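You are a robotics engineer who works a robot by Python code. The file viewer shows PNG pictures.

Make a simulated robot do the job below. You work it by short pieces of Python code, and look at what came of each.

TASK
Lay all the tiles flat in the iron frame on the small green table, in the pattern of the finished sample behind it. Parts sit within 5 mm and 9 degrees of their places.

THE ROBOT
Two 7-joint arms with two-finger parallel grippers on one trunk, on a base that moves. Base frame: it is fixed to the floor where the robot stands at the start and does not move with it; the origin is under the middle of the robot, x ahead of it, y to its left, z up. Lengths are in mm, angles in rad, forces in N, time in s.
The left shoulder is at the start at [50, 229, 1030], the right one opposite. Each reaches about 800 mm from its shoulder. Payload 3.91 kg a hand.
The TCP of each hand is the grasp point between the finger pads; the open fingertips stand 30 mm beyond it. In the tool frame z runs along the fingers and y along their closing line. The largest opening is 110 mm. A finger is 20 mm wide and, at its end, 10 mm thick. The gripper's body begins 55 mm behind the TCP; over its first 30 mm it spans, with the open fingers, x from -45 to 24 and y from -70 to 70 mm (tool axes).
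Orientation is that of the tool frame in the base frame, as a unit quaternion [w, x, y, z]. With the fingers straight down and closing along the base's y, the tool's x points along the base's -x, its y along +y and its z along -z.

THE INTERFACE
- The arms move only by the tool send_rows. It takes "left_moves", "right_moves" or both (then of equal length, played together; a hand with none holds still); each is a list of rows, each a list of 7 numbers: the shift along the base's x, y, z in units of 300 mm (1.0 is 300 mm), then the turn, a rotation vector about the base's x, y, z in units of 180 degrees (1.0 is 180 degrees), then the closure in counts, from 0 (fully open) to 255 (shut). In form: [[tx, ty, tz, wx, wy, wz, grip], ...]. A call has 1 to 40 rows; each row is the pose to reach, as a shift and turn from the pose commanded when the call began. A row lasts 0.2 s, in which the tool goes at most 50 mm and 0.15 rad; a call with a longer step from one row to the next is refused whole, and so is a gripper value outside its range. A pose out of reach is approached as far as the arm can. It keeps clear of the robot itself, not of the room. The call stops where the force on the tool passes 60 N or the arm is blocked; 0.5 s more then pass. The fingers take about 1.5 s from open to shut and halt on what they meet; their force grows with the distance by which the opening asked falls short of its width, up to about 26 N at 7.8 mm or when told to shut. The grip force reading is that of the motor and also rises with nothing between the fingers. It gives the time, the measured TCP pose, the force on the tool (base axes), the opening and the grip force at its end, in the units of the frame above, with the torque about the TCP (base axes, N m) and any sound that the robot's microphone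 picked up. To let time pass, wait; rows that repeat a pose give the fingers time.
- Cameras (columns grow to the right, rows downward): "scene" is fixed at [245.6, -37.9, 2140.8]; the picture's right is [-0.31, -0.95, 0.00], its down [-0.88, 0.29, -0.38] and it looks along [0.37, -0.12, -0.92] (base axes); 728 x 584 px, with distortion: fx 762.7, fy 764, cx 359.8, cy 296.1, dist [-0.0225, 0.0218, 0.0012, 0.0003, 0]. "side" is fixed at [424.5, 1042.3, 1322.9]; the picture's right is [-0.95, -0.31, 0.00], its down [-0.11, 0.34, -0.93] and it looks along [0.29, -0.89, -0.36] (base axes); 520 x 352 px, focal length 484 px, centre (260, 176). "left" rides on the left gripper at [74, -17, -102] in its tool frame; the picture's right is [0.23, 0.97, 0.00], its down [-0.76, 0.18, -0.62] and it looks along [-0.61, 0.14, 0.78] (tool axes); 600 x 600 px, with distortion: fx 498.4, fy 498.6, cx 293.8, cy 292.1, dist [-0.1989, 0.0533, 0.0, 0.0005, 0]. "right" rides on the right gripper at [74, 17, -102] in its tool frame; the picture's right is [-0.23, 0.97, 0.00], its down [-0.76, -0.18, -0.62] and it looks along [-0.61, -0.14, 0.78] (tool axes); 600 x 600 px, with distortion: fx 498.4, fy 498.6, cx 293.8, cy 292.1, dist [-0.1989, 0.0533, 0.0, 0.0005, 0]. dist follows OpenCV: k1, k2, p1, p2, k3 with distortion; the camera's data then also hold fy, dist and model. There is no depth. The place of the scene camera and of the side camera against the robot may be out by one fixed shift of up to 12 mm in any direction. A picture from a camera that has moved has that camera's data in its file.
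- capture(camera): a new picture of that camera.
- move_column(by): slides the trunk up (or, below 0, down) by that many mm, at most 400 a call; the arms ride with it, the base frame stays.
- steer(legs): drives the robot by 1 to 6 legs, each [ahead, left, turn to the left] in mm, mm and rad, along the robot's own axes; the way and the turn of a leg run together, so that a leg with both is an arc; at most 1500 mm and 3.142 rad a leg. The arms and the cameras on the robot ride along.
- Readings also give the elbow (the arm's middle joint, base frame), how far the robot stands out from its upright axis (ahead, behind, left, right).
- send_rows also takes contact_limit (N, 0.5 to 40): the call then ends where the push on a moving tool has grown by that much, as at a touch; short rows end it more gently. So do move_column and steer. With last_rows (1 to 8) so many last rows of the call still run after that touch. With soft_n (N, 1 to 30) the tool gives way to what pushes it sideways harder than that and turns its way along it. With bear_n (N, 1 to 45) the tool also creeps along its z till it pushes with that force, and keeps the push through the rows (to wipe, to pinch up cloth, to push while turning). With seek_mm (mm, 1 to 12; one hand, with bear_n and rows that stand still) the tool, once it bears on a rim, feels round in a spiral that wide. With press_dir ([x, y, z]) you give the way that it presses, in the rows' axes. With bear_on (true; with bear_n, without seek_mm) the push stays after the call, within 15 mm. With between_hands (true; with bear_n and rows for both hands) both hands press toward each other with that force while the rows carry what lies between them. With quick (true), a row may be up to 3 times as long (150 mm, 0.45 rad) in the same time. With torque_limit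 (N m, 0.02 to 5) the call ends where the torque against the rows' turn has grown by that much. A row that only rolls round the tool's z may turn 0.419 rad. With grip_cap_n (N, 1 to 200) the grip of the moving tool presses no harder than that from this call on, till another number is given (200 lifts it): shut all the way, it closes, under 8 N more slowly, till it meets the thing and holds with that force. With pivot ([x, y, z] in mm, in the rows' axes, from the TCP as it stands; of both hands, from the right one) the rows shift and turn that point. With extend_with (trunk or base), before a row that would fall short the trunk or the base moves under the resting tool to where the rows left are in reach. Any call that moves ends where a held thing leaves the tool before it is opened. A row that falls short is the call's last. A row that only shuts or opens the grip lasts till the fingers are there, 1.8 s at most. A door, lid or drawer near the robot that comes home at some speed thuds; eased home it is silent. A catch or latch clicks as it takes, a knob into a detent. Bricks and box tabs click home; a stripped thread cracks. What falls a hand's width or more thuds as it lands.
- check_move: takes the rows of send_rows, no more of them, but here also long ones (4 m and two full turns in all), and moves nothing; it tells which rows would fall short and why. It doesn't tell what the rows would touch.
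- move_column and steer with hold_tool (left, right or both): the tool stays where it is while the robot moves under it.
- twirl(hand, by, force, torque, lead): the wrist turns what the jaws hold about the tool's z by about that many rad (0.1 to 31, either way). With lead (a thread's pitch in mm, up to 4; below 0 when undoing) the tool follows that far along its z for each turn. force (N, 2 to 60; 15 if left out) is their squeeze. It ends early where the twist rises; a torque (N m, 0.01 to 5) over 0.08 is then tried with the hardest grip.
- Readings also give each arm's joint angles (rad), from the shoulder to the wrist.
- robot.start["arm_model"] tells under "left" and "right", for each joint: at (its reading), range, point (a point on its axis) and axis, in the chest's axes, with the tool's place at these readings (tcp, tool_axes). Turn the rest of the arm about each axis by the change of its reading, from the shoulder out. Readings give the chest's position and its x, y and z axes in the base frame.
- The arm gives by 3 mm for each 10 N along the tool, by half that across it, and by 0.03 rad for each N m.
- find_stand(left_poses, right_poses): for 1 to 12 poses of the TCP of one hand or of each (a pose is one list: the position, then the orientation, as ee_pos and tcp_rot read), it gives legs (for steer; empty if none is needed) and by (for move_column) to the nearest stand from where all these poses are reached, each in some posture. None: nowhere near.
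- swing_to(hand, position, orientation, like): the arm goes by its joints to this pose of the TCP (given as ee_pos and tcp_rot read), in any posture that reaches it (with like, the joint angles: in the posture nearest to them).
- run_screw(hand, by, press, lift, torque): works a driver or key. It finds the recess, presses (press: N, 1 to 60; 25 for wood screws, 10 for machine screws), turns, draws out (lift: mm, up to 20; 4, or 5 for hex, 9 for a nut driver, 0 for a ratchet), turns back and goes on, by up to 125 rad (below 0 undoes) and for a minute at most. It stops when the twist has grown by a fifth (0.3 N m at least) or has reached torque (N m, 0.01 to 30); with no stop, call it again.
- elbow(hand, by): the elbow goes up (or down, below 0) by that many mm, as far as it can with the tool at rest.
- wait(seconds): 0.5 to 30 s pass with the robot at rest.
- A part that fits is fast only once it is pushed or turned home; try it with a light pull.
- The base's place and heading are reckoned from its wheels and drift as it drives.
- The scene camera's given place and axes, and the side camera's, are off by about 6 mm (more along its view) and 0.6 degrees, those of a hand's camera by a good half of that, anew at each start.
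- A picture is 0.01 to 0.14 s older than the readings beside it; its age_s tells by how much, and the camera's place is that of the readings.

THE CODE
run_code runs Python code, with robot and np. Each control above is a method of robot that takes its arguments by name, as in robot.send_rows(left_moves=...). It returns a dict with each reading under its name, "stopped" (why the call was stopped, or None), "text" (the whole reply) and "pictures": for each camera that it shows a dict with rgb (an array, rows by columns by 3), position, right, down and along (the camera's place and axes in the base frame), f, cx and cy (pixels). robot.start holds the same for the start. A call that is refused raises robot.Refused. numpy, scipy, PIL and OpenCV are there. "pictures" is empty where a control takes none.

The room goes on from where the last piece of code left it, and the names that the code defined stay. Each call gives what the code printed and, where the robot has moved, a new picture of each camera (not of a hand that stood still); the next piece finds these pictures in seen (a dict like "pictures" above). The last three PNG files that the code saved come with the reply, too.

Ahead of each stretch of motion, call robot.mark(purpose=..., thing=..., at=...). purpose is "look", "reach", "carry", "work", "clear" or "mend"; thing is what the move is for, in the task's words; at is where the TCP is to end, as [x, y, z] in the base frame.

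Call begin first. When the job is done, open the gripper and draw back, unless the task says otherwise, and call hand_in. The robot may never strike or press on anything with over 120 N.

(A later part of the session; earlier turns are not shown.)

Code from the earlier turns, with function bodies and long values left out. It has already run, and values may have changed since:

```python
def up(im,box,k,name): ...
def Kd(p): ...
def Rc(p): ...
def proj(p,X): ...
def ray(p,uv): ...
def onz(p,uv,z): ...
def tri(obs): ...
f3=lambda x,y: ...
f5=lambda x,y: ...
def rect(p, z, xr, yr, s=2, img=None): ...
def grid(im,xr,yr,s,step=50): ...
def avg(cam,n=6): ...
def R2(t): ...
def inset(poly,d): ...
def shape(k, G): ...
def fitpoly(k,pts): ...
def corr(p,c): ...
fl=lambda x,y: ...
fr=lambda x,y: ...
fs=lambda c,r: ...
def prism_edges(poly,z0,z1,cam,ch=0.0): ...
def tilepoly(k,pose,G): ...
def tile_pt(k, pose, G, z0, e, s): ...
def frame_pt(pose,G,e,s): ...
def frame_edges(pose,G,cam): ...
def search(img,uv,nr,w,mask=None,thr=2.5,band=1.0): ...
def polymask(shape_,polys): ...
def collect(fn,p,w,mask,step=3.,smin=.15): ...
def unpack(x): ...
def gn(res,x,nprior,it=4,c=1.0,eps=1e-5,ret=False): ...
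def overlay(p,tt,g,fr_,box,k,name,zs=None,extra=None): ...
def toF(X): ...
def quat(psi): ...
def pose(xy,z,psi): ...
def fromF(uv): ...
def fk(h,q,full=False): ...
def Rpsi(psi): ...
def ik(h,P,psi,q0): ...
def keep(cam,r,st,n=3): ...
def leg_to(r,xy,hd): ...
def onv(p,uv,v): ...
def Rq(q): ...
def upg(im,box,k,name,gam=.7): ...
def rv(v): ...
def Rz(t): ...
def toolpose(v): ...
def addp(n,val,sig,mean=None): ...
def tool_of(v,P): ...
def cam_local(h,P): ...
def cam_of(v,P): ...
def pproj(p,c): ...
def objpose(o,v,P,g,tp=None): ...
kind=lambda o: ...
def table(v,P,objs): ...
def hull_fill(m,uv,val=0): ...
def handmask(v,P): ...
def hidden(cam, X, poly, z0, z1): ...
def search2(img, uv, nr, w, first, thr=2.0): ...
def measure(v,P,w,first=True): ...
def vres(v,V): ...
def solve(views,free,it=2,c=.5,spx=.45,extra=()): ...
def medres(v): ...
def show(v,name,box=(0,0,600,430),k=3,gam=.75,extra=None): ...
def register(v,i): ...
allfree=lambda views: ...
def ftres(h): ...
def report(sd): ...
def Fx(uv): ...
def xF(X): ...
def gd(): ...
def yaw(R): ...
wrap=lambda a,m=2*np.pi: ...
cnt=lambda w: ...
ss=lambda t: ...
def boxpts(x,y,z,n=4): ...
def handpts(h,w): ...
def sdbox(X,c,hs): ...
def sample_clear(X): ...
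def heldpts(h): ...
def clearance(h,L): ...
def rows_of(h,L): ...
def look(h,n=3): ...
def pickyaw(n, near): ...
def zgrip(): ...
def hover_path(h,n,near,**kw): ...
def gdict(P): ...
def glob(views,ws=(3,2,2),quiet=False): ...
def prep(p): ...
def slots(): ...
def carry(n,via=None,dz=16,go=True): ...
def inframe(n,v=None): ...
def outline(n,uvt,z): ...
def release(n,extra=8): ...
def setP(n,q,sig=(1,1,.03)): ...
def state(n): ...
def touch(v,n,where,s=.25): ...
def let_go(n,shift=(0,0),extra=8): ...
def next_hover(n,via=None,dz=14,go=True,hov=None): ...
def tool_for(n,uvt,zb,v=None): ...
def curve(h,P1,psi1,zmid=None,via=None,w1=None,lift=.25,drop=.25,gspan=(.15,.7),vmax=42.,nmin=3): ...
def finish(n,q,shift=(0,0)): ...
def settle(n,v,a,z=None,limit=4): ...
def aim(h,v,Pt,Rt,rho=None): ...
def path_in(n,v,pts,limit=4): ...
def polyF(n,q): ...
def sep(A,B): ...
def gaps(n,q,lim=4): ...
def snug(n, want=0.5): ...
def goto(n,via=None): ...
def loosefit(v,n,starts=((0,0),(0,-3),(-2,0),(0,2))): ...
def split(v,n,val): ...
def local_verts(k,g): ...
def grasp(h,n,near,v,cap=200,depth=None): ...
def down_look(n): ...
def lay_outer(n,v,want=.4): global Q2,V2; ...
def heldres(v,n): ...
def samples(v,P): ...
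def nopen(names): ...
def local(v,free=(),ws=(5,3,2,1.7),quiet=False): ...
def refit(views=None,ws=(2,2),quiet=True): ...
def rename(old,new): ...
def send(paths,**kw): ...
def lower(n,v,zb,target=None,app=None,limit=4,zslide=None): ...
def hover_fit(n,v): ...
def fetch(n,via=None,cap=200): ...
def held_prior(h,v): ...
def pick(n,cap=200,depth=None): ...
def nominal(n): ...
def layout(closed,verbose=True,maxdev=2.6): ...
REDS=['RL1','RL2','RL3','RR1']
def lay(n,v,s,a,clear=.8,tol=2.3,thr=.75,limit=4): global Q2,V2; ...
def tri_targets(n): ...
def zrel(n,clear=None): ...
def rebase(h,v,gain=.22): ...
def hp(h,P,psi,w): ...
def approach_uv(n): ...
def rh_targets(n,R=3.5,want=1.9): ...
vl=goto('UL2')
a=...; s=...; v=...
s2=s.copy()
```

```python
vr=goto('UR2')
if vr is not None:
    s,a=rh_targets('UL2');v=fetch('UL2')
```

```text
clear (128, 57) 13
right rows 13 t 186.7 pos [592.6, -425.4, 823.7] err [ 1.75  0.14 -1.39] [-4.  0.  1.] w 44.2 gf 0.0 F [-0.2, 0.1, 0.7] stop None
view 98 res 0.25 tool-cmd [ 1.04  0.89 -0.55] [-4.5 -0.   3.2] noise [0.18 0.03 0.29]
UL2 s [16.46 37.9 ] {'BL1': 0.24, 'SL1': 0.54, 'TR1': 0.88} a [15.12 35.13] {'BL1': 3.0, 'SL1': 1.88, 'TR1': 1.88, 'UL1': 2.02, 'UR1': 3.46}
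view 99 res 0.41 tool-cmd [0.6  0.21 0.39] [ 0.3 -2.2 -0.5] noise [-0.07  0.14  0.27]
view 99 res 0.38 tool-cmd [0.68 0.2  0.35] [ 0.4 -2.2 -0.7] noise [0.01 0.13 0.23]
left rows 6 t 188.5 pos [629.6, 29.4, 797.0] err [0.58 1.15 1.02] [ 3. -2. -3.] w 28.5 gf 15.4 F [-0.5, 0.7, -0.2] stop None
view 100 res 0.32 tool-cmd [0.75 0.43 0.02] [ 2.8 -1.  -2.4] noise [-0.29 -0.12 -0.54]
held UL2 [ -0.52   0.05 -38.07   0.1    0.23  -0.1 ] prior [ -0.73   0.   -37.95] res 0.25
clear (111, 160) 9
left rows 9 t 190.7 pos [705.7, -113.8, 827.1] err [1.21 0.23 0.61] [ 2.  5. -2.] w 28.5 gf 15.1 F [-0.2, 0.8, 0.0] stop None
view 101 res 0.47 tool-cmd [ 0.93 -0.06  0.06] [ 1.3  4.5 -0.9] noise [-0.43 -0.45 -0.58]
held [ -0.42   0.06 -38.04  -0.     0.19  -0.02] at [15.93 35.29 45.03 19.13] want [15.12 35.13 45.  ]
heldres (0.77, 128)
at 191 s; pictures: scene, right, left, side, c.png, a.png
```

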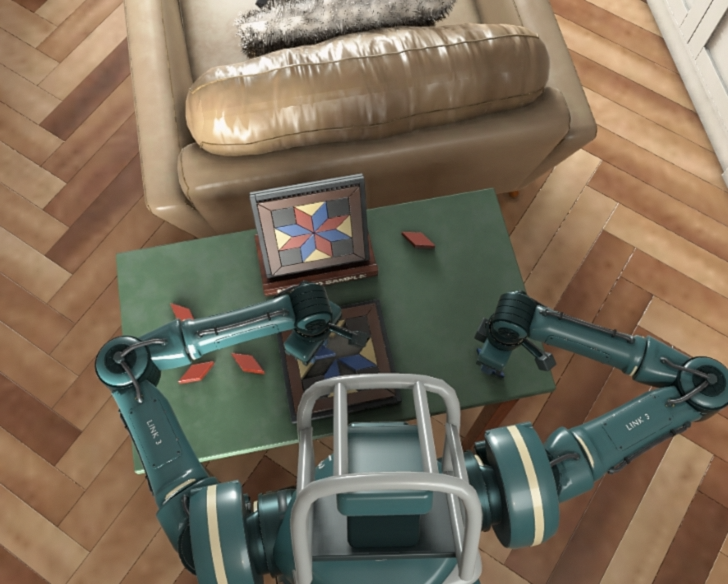

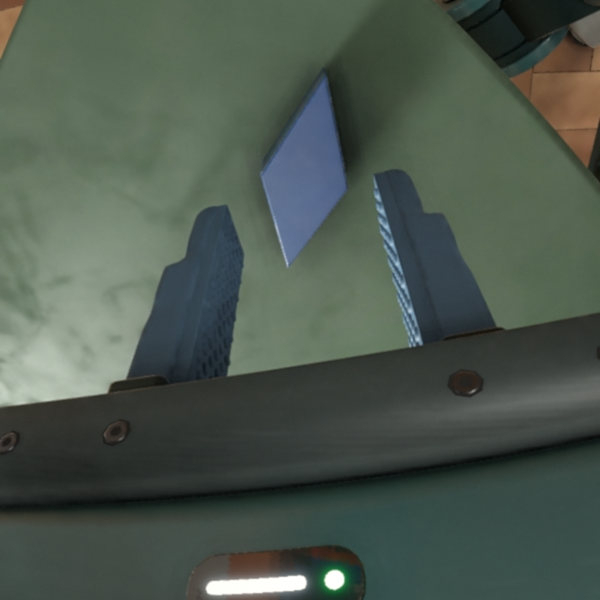

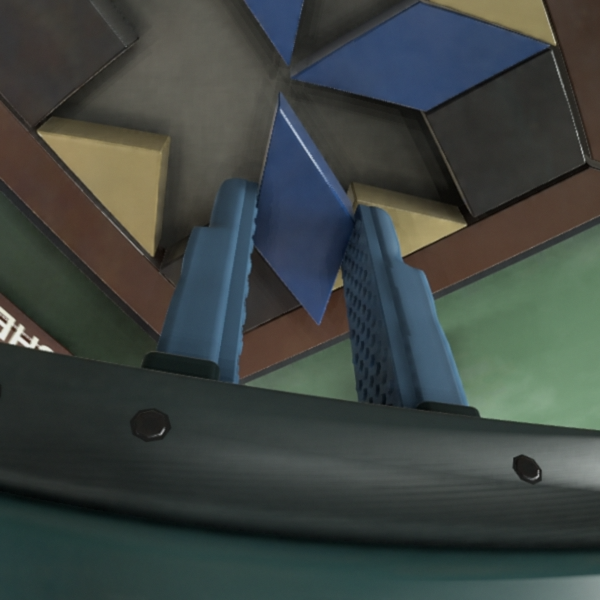

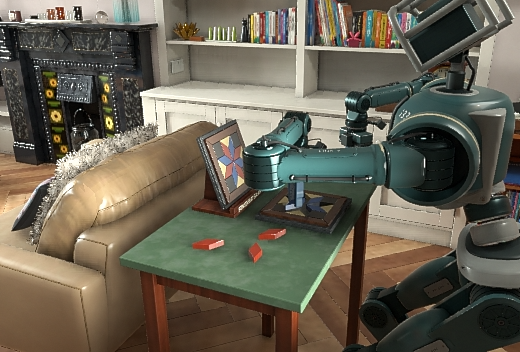

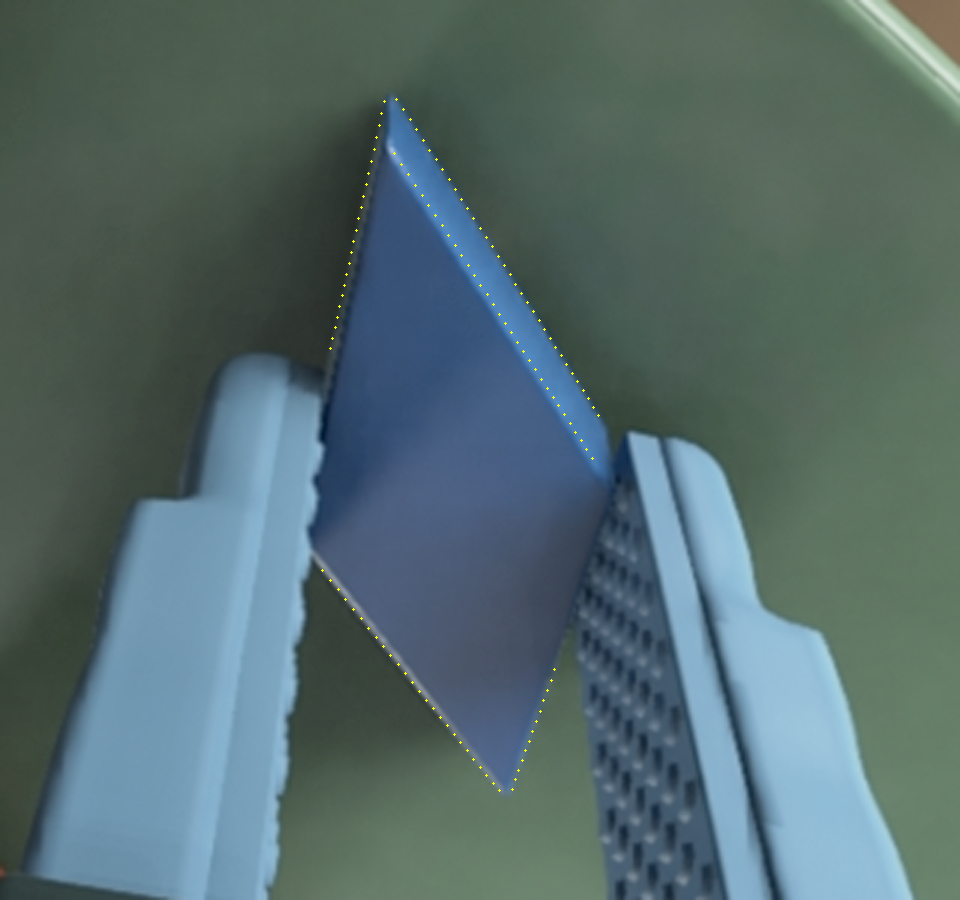

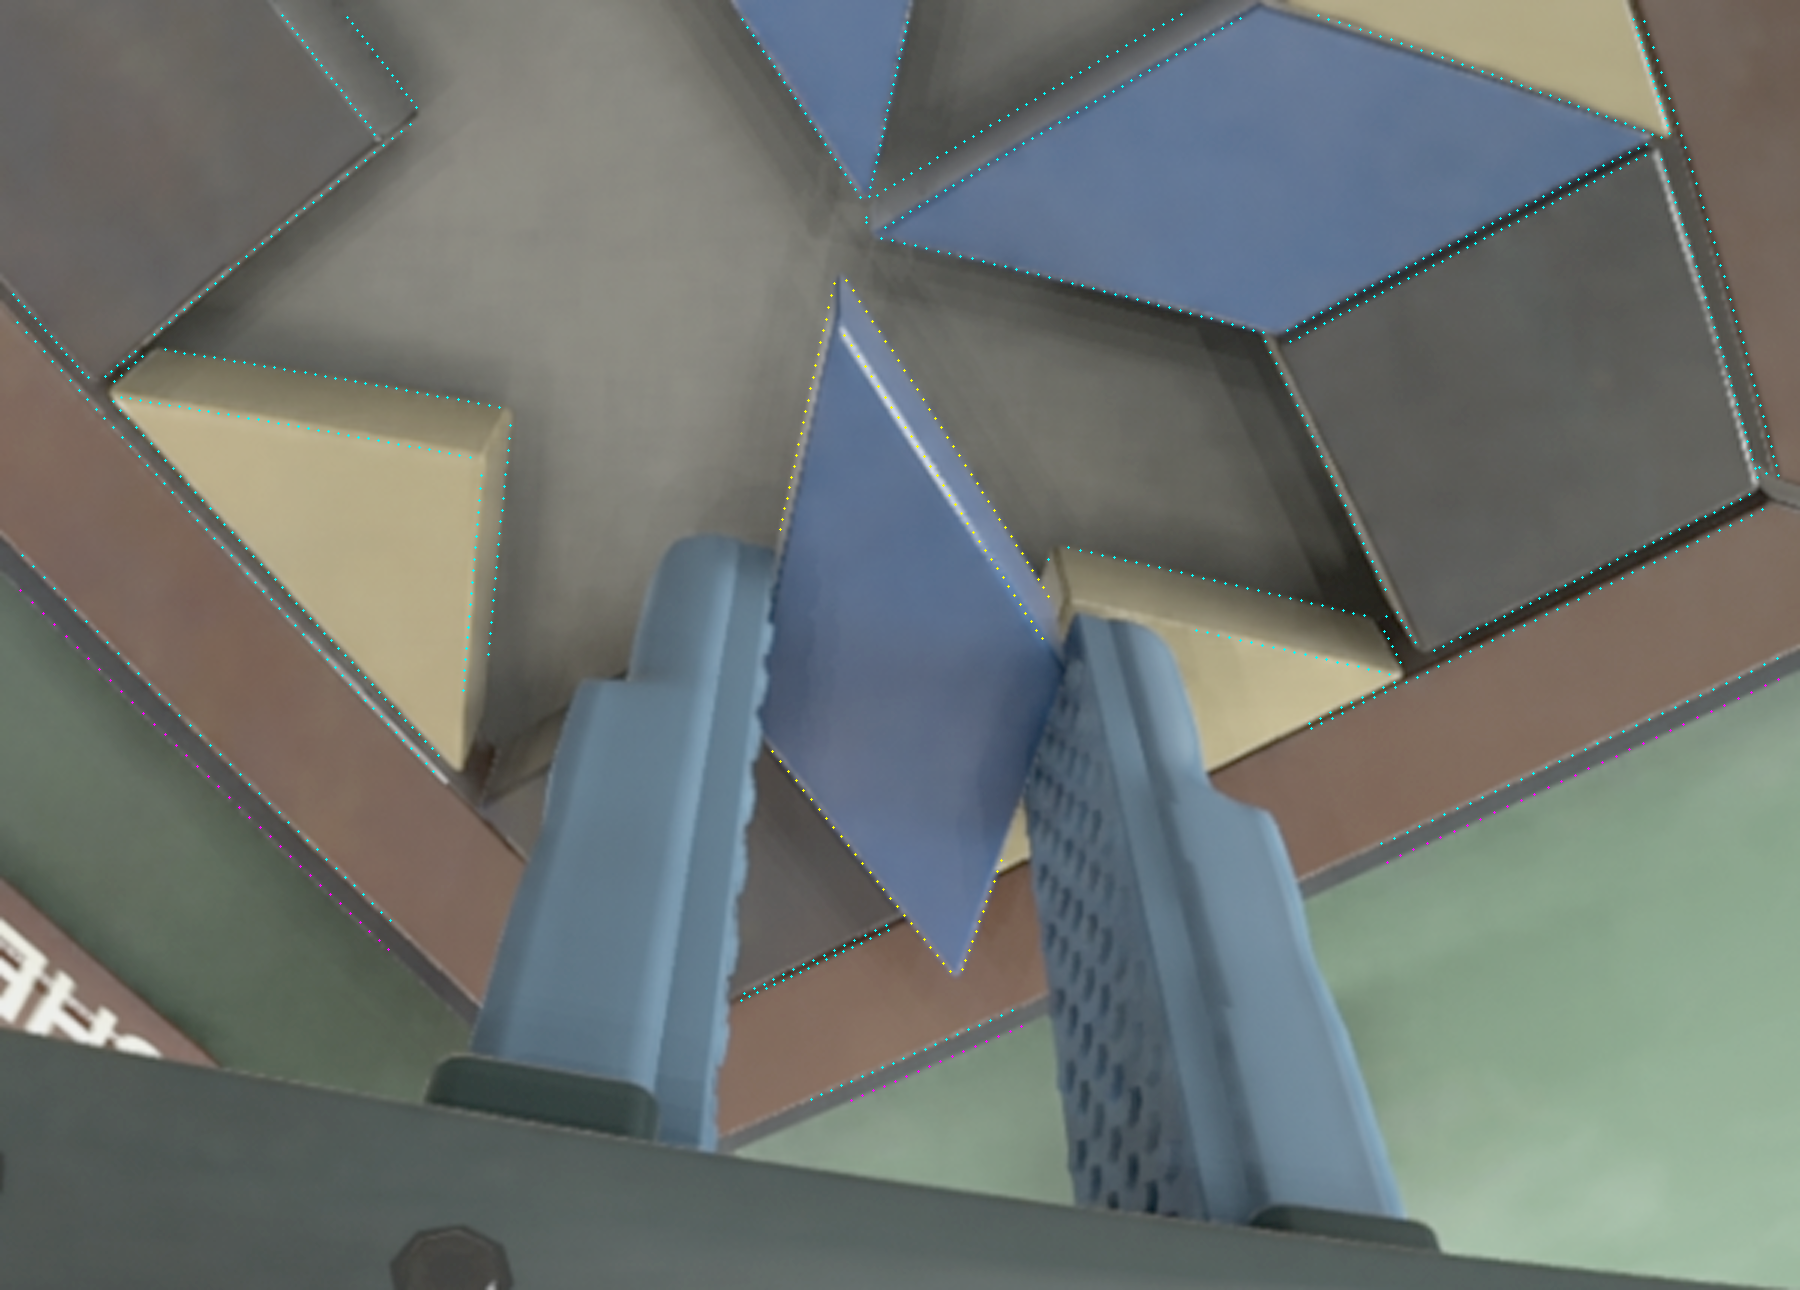

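```python
va=lay('UL2',v,s,a)
```

```text
target [16.46 37.9 ] {'BL1': 0.24, 'SL1': 0.54, 'TR1': 0.88} approach [15.12 35.13] {'BL1': 3.0, 'SL1': 1.88, 'TR1': 1.88, 'UL1': 2.02, 'UR1': 3.46}
left rows 8 t 192.5 pos [704.5, -110.4, 815.3] err [-1.44  1.14  0.3 ] [ 2.  4. -1.] w 28.5 gf 15.5 F [0.0, 1.4, -0.3] stop None
view 102 res 0.51 tool-cmd [-1.04  0.09 -0.23] [0.  3.7 0.3] noise [-0.02 -1.01 -0.01]
tile moved in the fingers? 0.7735314323467477 (0.8, 130)
   [ -0.37   0.1  -40.55   0.88   0.95  -0.23] 110.7 128
   [ -0.35   0.1  -40.6    0.87   0.95  -0.23] 111.3 129
   [ -0.37   0.1  -40.55   0.87   0.95  -0.23] 110.6 128
   [  2.5    0.2  -43.95  -1.61  -2.56  -0.08] 94.1 120
down [15.12 37.89 44.84  4.8 ] (0.8, 130) torque [0.04, -0.03, -0.02]
gaps {'BL1': 0.28, 'SL1': 1.78, 'TR1': -0.08, 'UL1': 3.08, 'UR1': 3.39} zb 7.6
CHECK
at 193 s; pictures: scene, left, side, c.png
```

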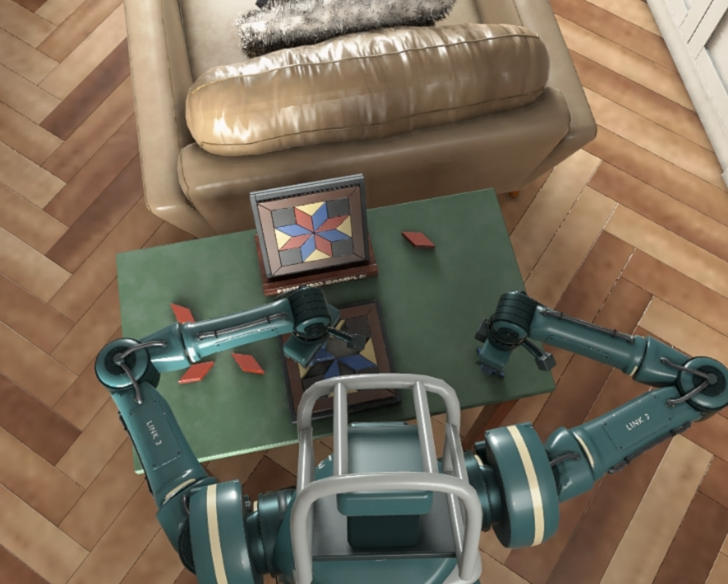

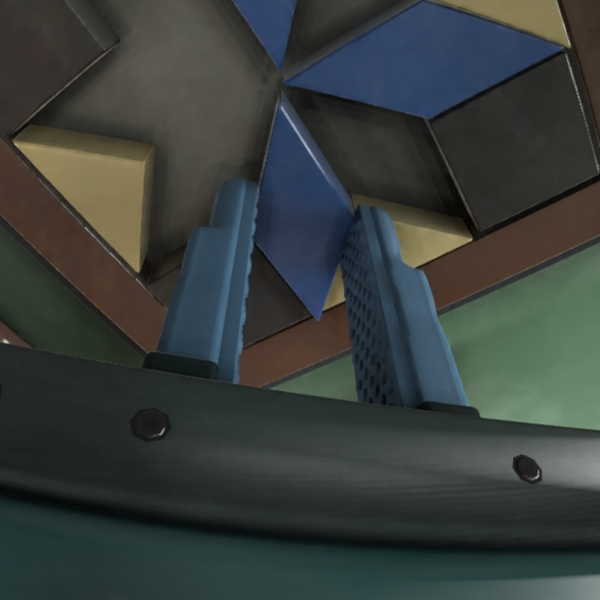

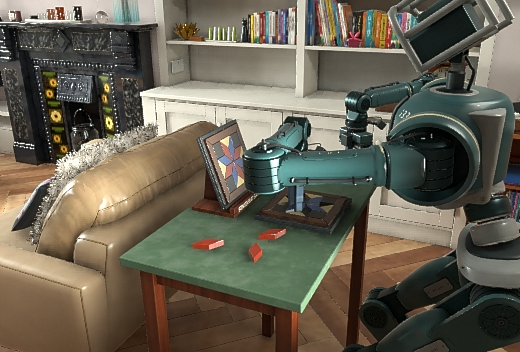

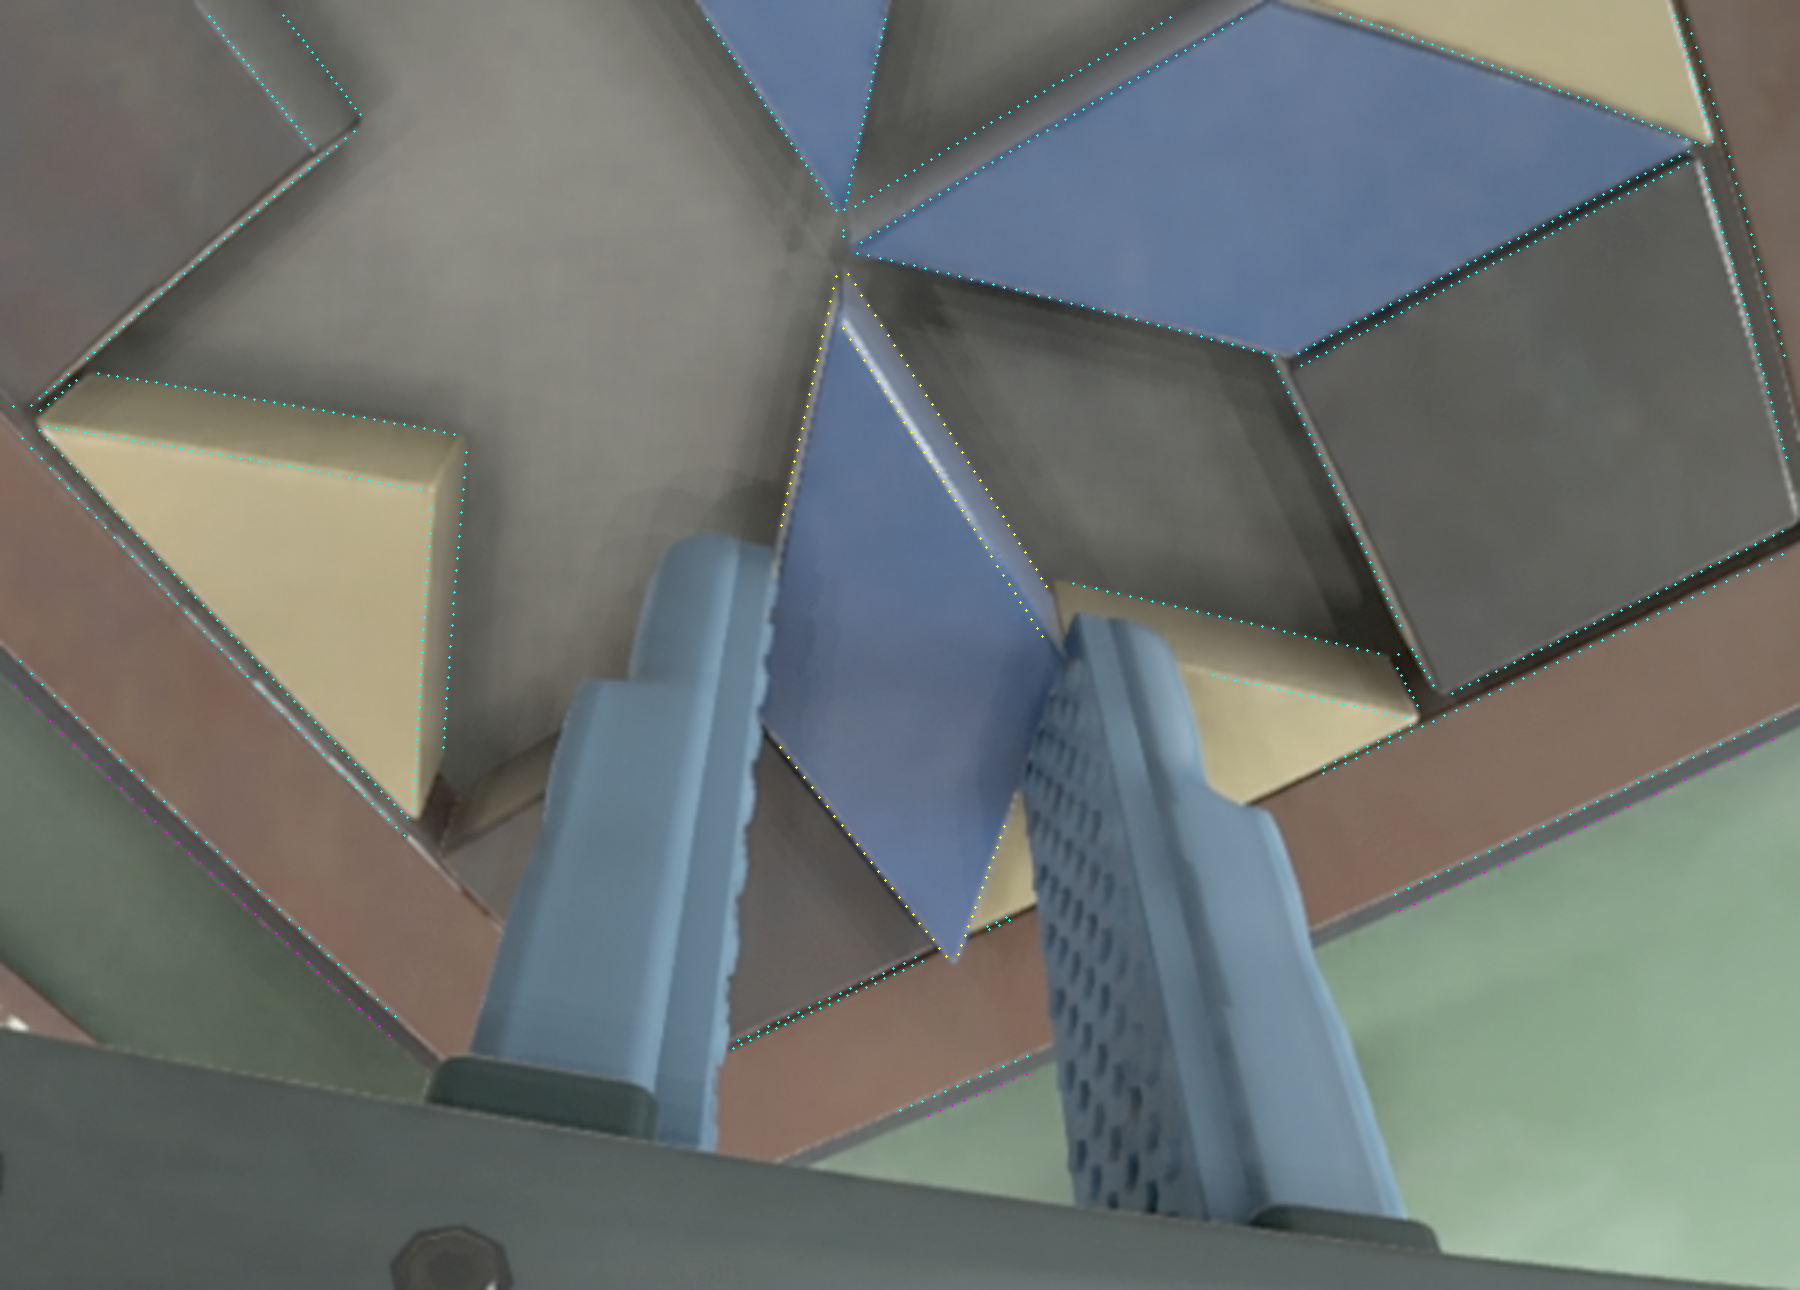

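```python
rebase('left',V2);q=Q2.copy();d=np.array([1.05,0.]);q[:2]+=d*.7
va=finish('UL2',q,shift=d);print(gaps('UL2',inframe('UL2')));show(va,'b.png',gam=.6)
```

```text
left rows 3 t 193.4 pos [707.0, -111.2, 815.4] err [0.24 0.43 0.45] [ 2.  3. -2.] w 37.3 gf 0.1 F [0.1, -0.3, 0.1] stop None
view 103 res 0.52 tool-cmd [-0.75 -0.15 -0.19] [ 1.4  2.8 -0. ] noise [-0.78 -0.44 -0.58]
UL2 [15.  36.5] off [-0.4 -0.4] -1.6 deg
{'BL1': 2.01, 'SL1': 1.09, 'TR1': 0.65, 'UL1': 1.66, 'UR1': 2.36}
at 193 s; pictures: scene, left, side, b.png
```

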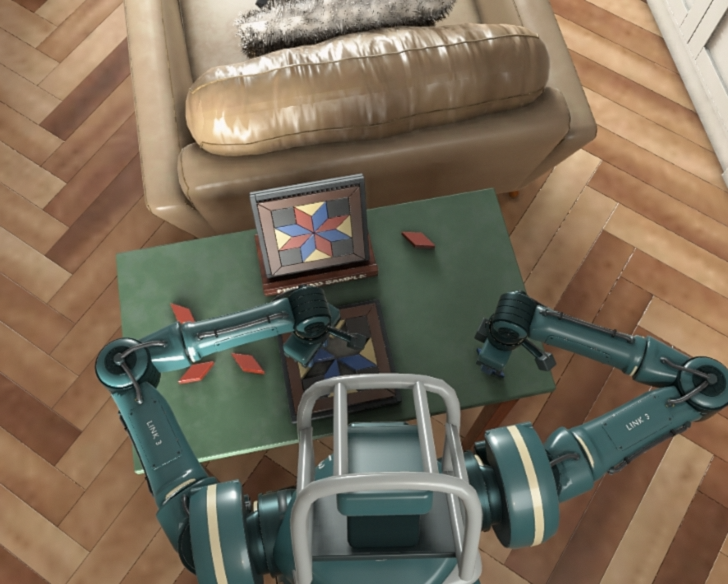

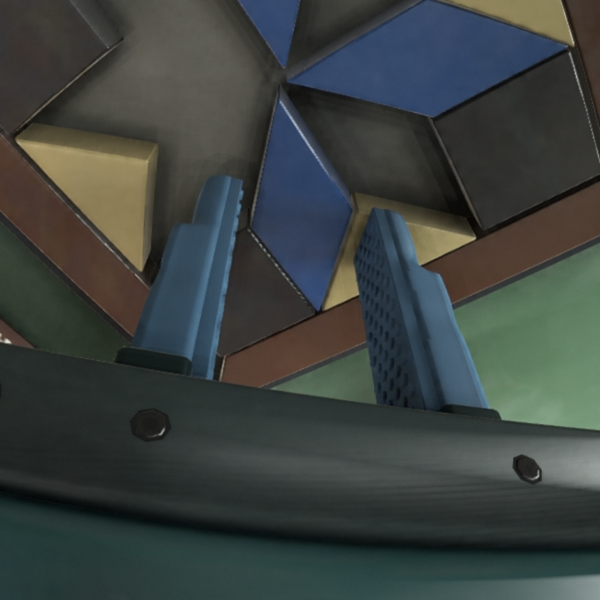

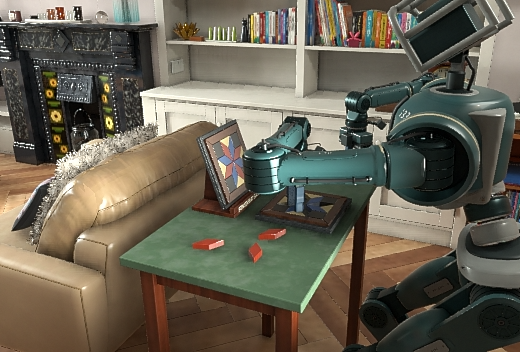

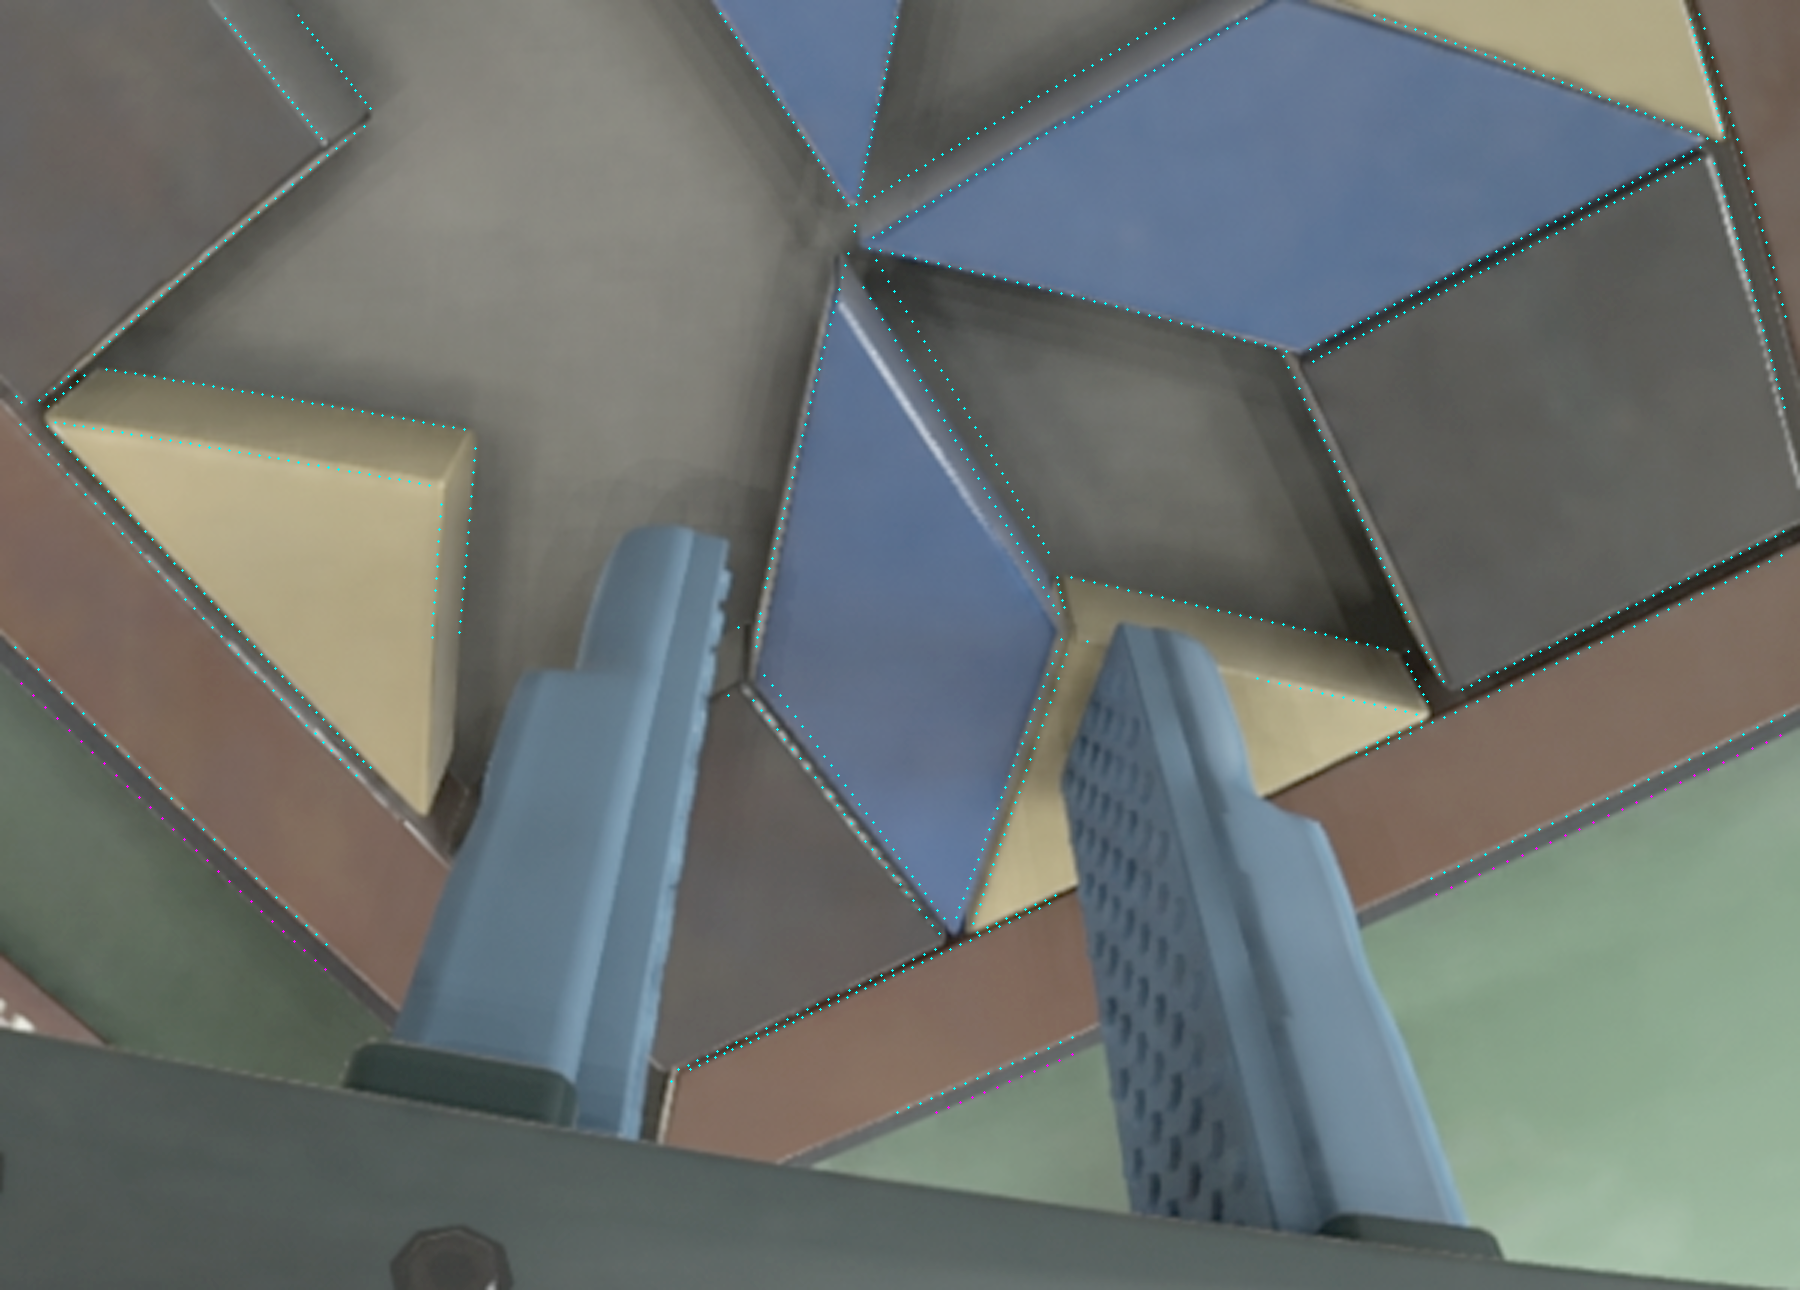

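```python
setP('UL2',np.array([15.9,37.9,np.pi/4]),(.6,.6,.01));local(va,['P_UL2'],ws=(2.2,1.8,1.6));print(state('UL2'),gaps('UL2',inframe('UL2')));show(va,'b.png',(180,40,500,360),4,gam=.6)
TG=layout(REDS)
```

```text
view 103 res 0.44 tool-cmd [-0.76 -0.17 -0.2 ] [ 1.6  2.8 -0.2] noise [-0.78 -0.45 -0.58]
UL2 [16.4 37.7] off [1.1 0.7] 0.1 deg {'BL1': 0.42, 'SL1': 0.64, 'TR1': 0.99, 'UL1': 3.92}
  RL1 D0 [36.55 14.84] dev 0.7 {'UR2': 2.22, 'SL1': 2.26, 'TR3': 1.43, 'UL2': 1.42}
  RR1 D6 [ 14.08 -36.55] dev 1.0 {'UR2': 1.1, 'SR1': 2.0, 'TR2': 1.1, 'UR1': 2.0}
  RL2 D2 [-13.9  36.1] dev 1.0 {'SL2': 1.4, 'TR1': 1.78, 'UL1': 1.77, 'UL2': 1.4}
  UR2 D7 [ 36.26 -16.3 ] dev 1.5 {'RL1': 2.22, 'RR1': 1.1, 'SR1': 0.45, 'TR3': 0.44}
  RL3 D4 [-38.43 -15.21] dev 2.6 {'SR2': 1.95, 'TL1': 1.3, 'UL1': 1.34, 'UR1': 1.07}
at 193 s; pictures: b.png
```

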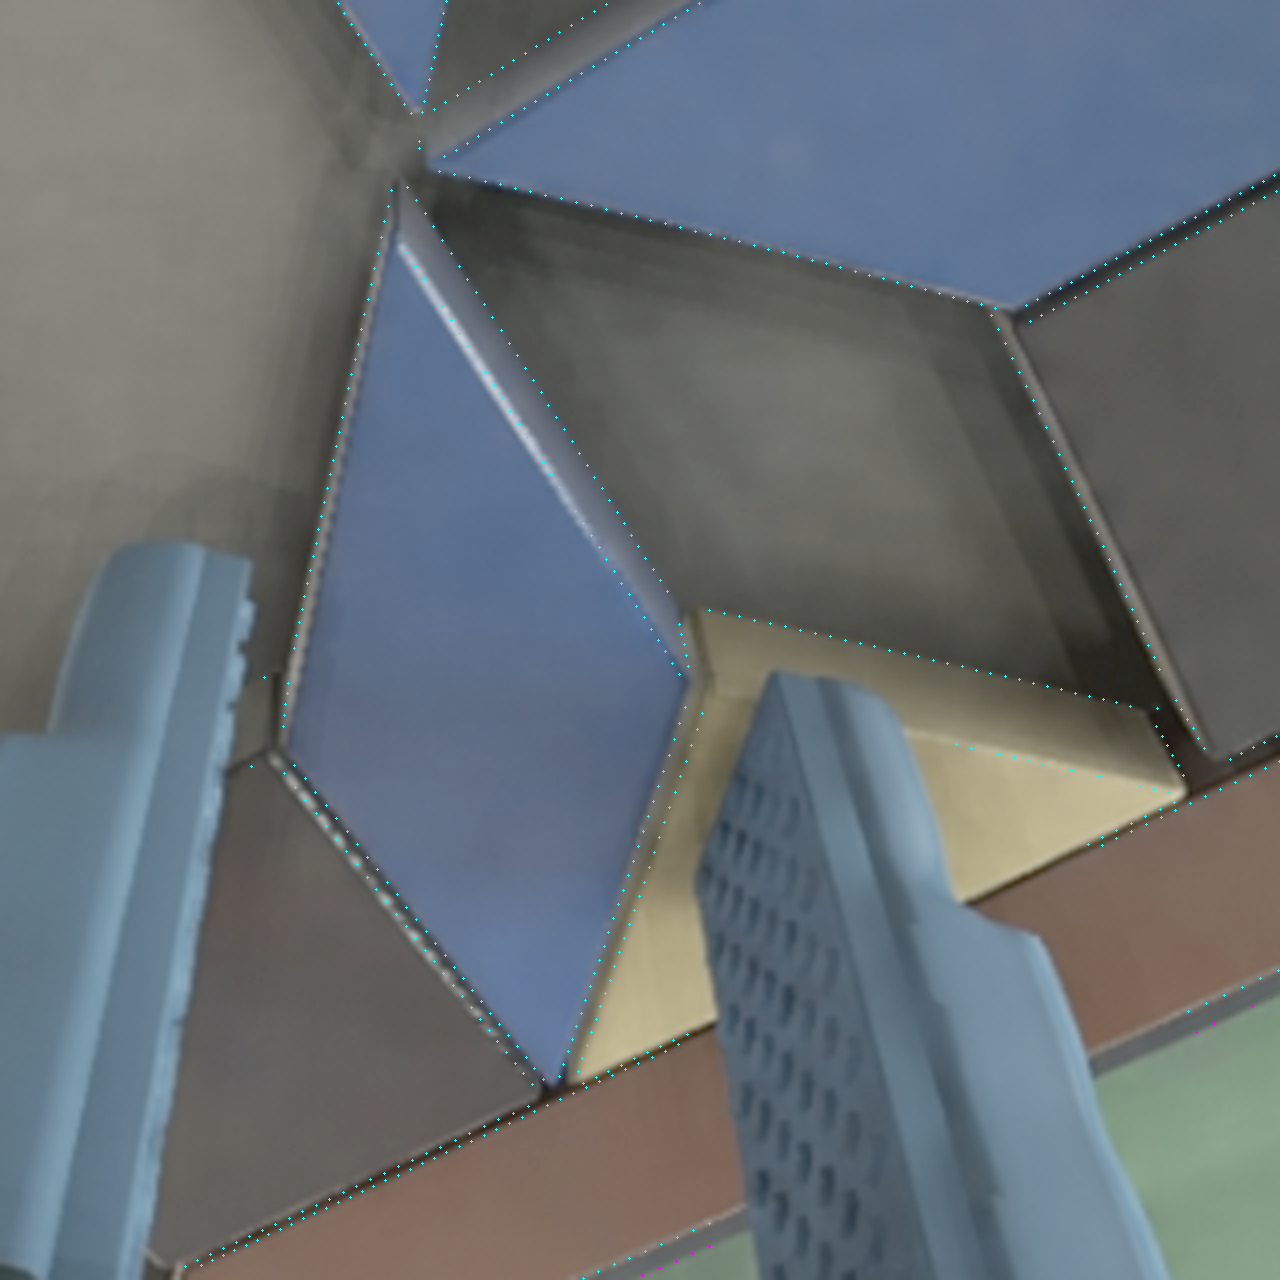

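```python
vl=goto('RL3')
if vl is not None:
    s,a=rh_targets('UR2');v=fetch('UR2')
```

```text
clear (108, 163) 8
left rows 8 t 195.5 pos [728.8, 17.1, 825.0] err [-1.95  1.24 -0.09] [-6. -1.  1.] w 44.5 gf 0.1 F [0.6, 0.6, -0.1] stop None
view 104 res 0.34 tool-cmd [-1.31  0.01 -0.12] [-3.1 -1.7  0.8] noise [ 0.17 -1.04 -0.  ]
UR2 s [ 36.26 -16.3 ] {'BR1': 1.82, 'SR1': 0.45, 'TR3': 0.44, 'UL1': 2.44} a [ 33.79 -15.42] {'SR1': 1.33, 'TR3': 1.57, 'UL1': 1.56, 'UR1': 1.68, 'UL2': 3.73}
view 105 res 0.3 tool-cmd [ 0.98  0.71 -0.15] [-3.5 -0.5  2.4] noise [0.23 0.06 0.35]
view 105 res 0.21 tool-cmd [ 0.85  0.67 -0.16] [-3.5 -0.4  1.9] noise [0.09 0.02 0.34]
right rows 6 t 197.7 pos [590.9, -426.4, 795.7] err [ 0.43 -0.62 -0.44] [-1.  3. -2.] w 28.0 gf 14.9 F [-0.7, 0.3, 0.0] stop None
view 106 res nan tool-cmd [-0.55 -0.63 -0.17] [-3.6  2.1  0.9] noise [0. 0. 0.]
held UR2 [  1.19   0.05 -38.15   0.07  -0.35 -45.26] prior [  1.36   0.   -37.92] res 0.26
clear (92, 36) 16
right rows 16 t 201.2 pos [715.7, -166.0, 825.5] err [-0.07  0.55 -1.07] [ 2. -2. -7.] w 28.0 gf 15.4 F [-0.1, -0.1, -0.7] stop None
view 107 res 0.4 tool-cmd [ 0.13  0.55 -0.49] [ 2.6 -1.  -3. ] noise [0.18 0.41 0.15]
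held [  1.24   0.04 -38.12  -0.07  -0.43 -45.17] at [ 33.94 -14.77 -45.09  18.59] want [ 33.79 -15.42 315.02]
heldres (0.9, 121)
at 201 s; pictures: scene, right, left, side, c.png, a.png
```

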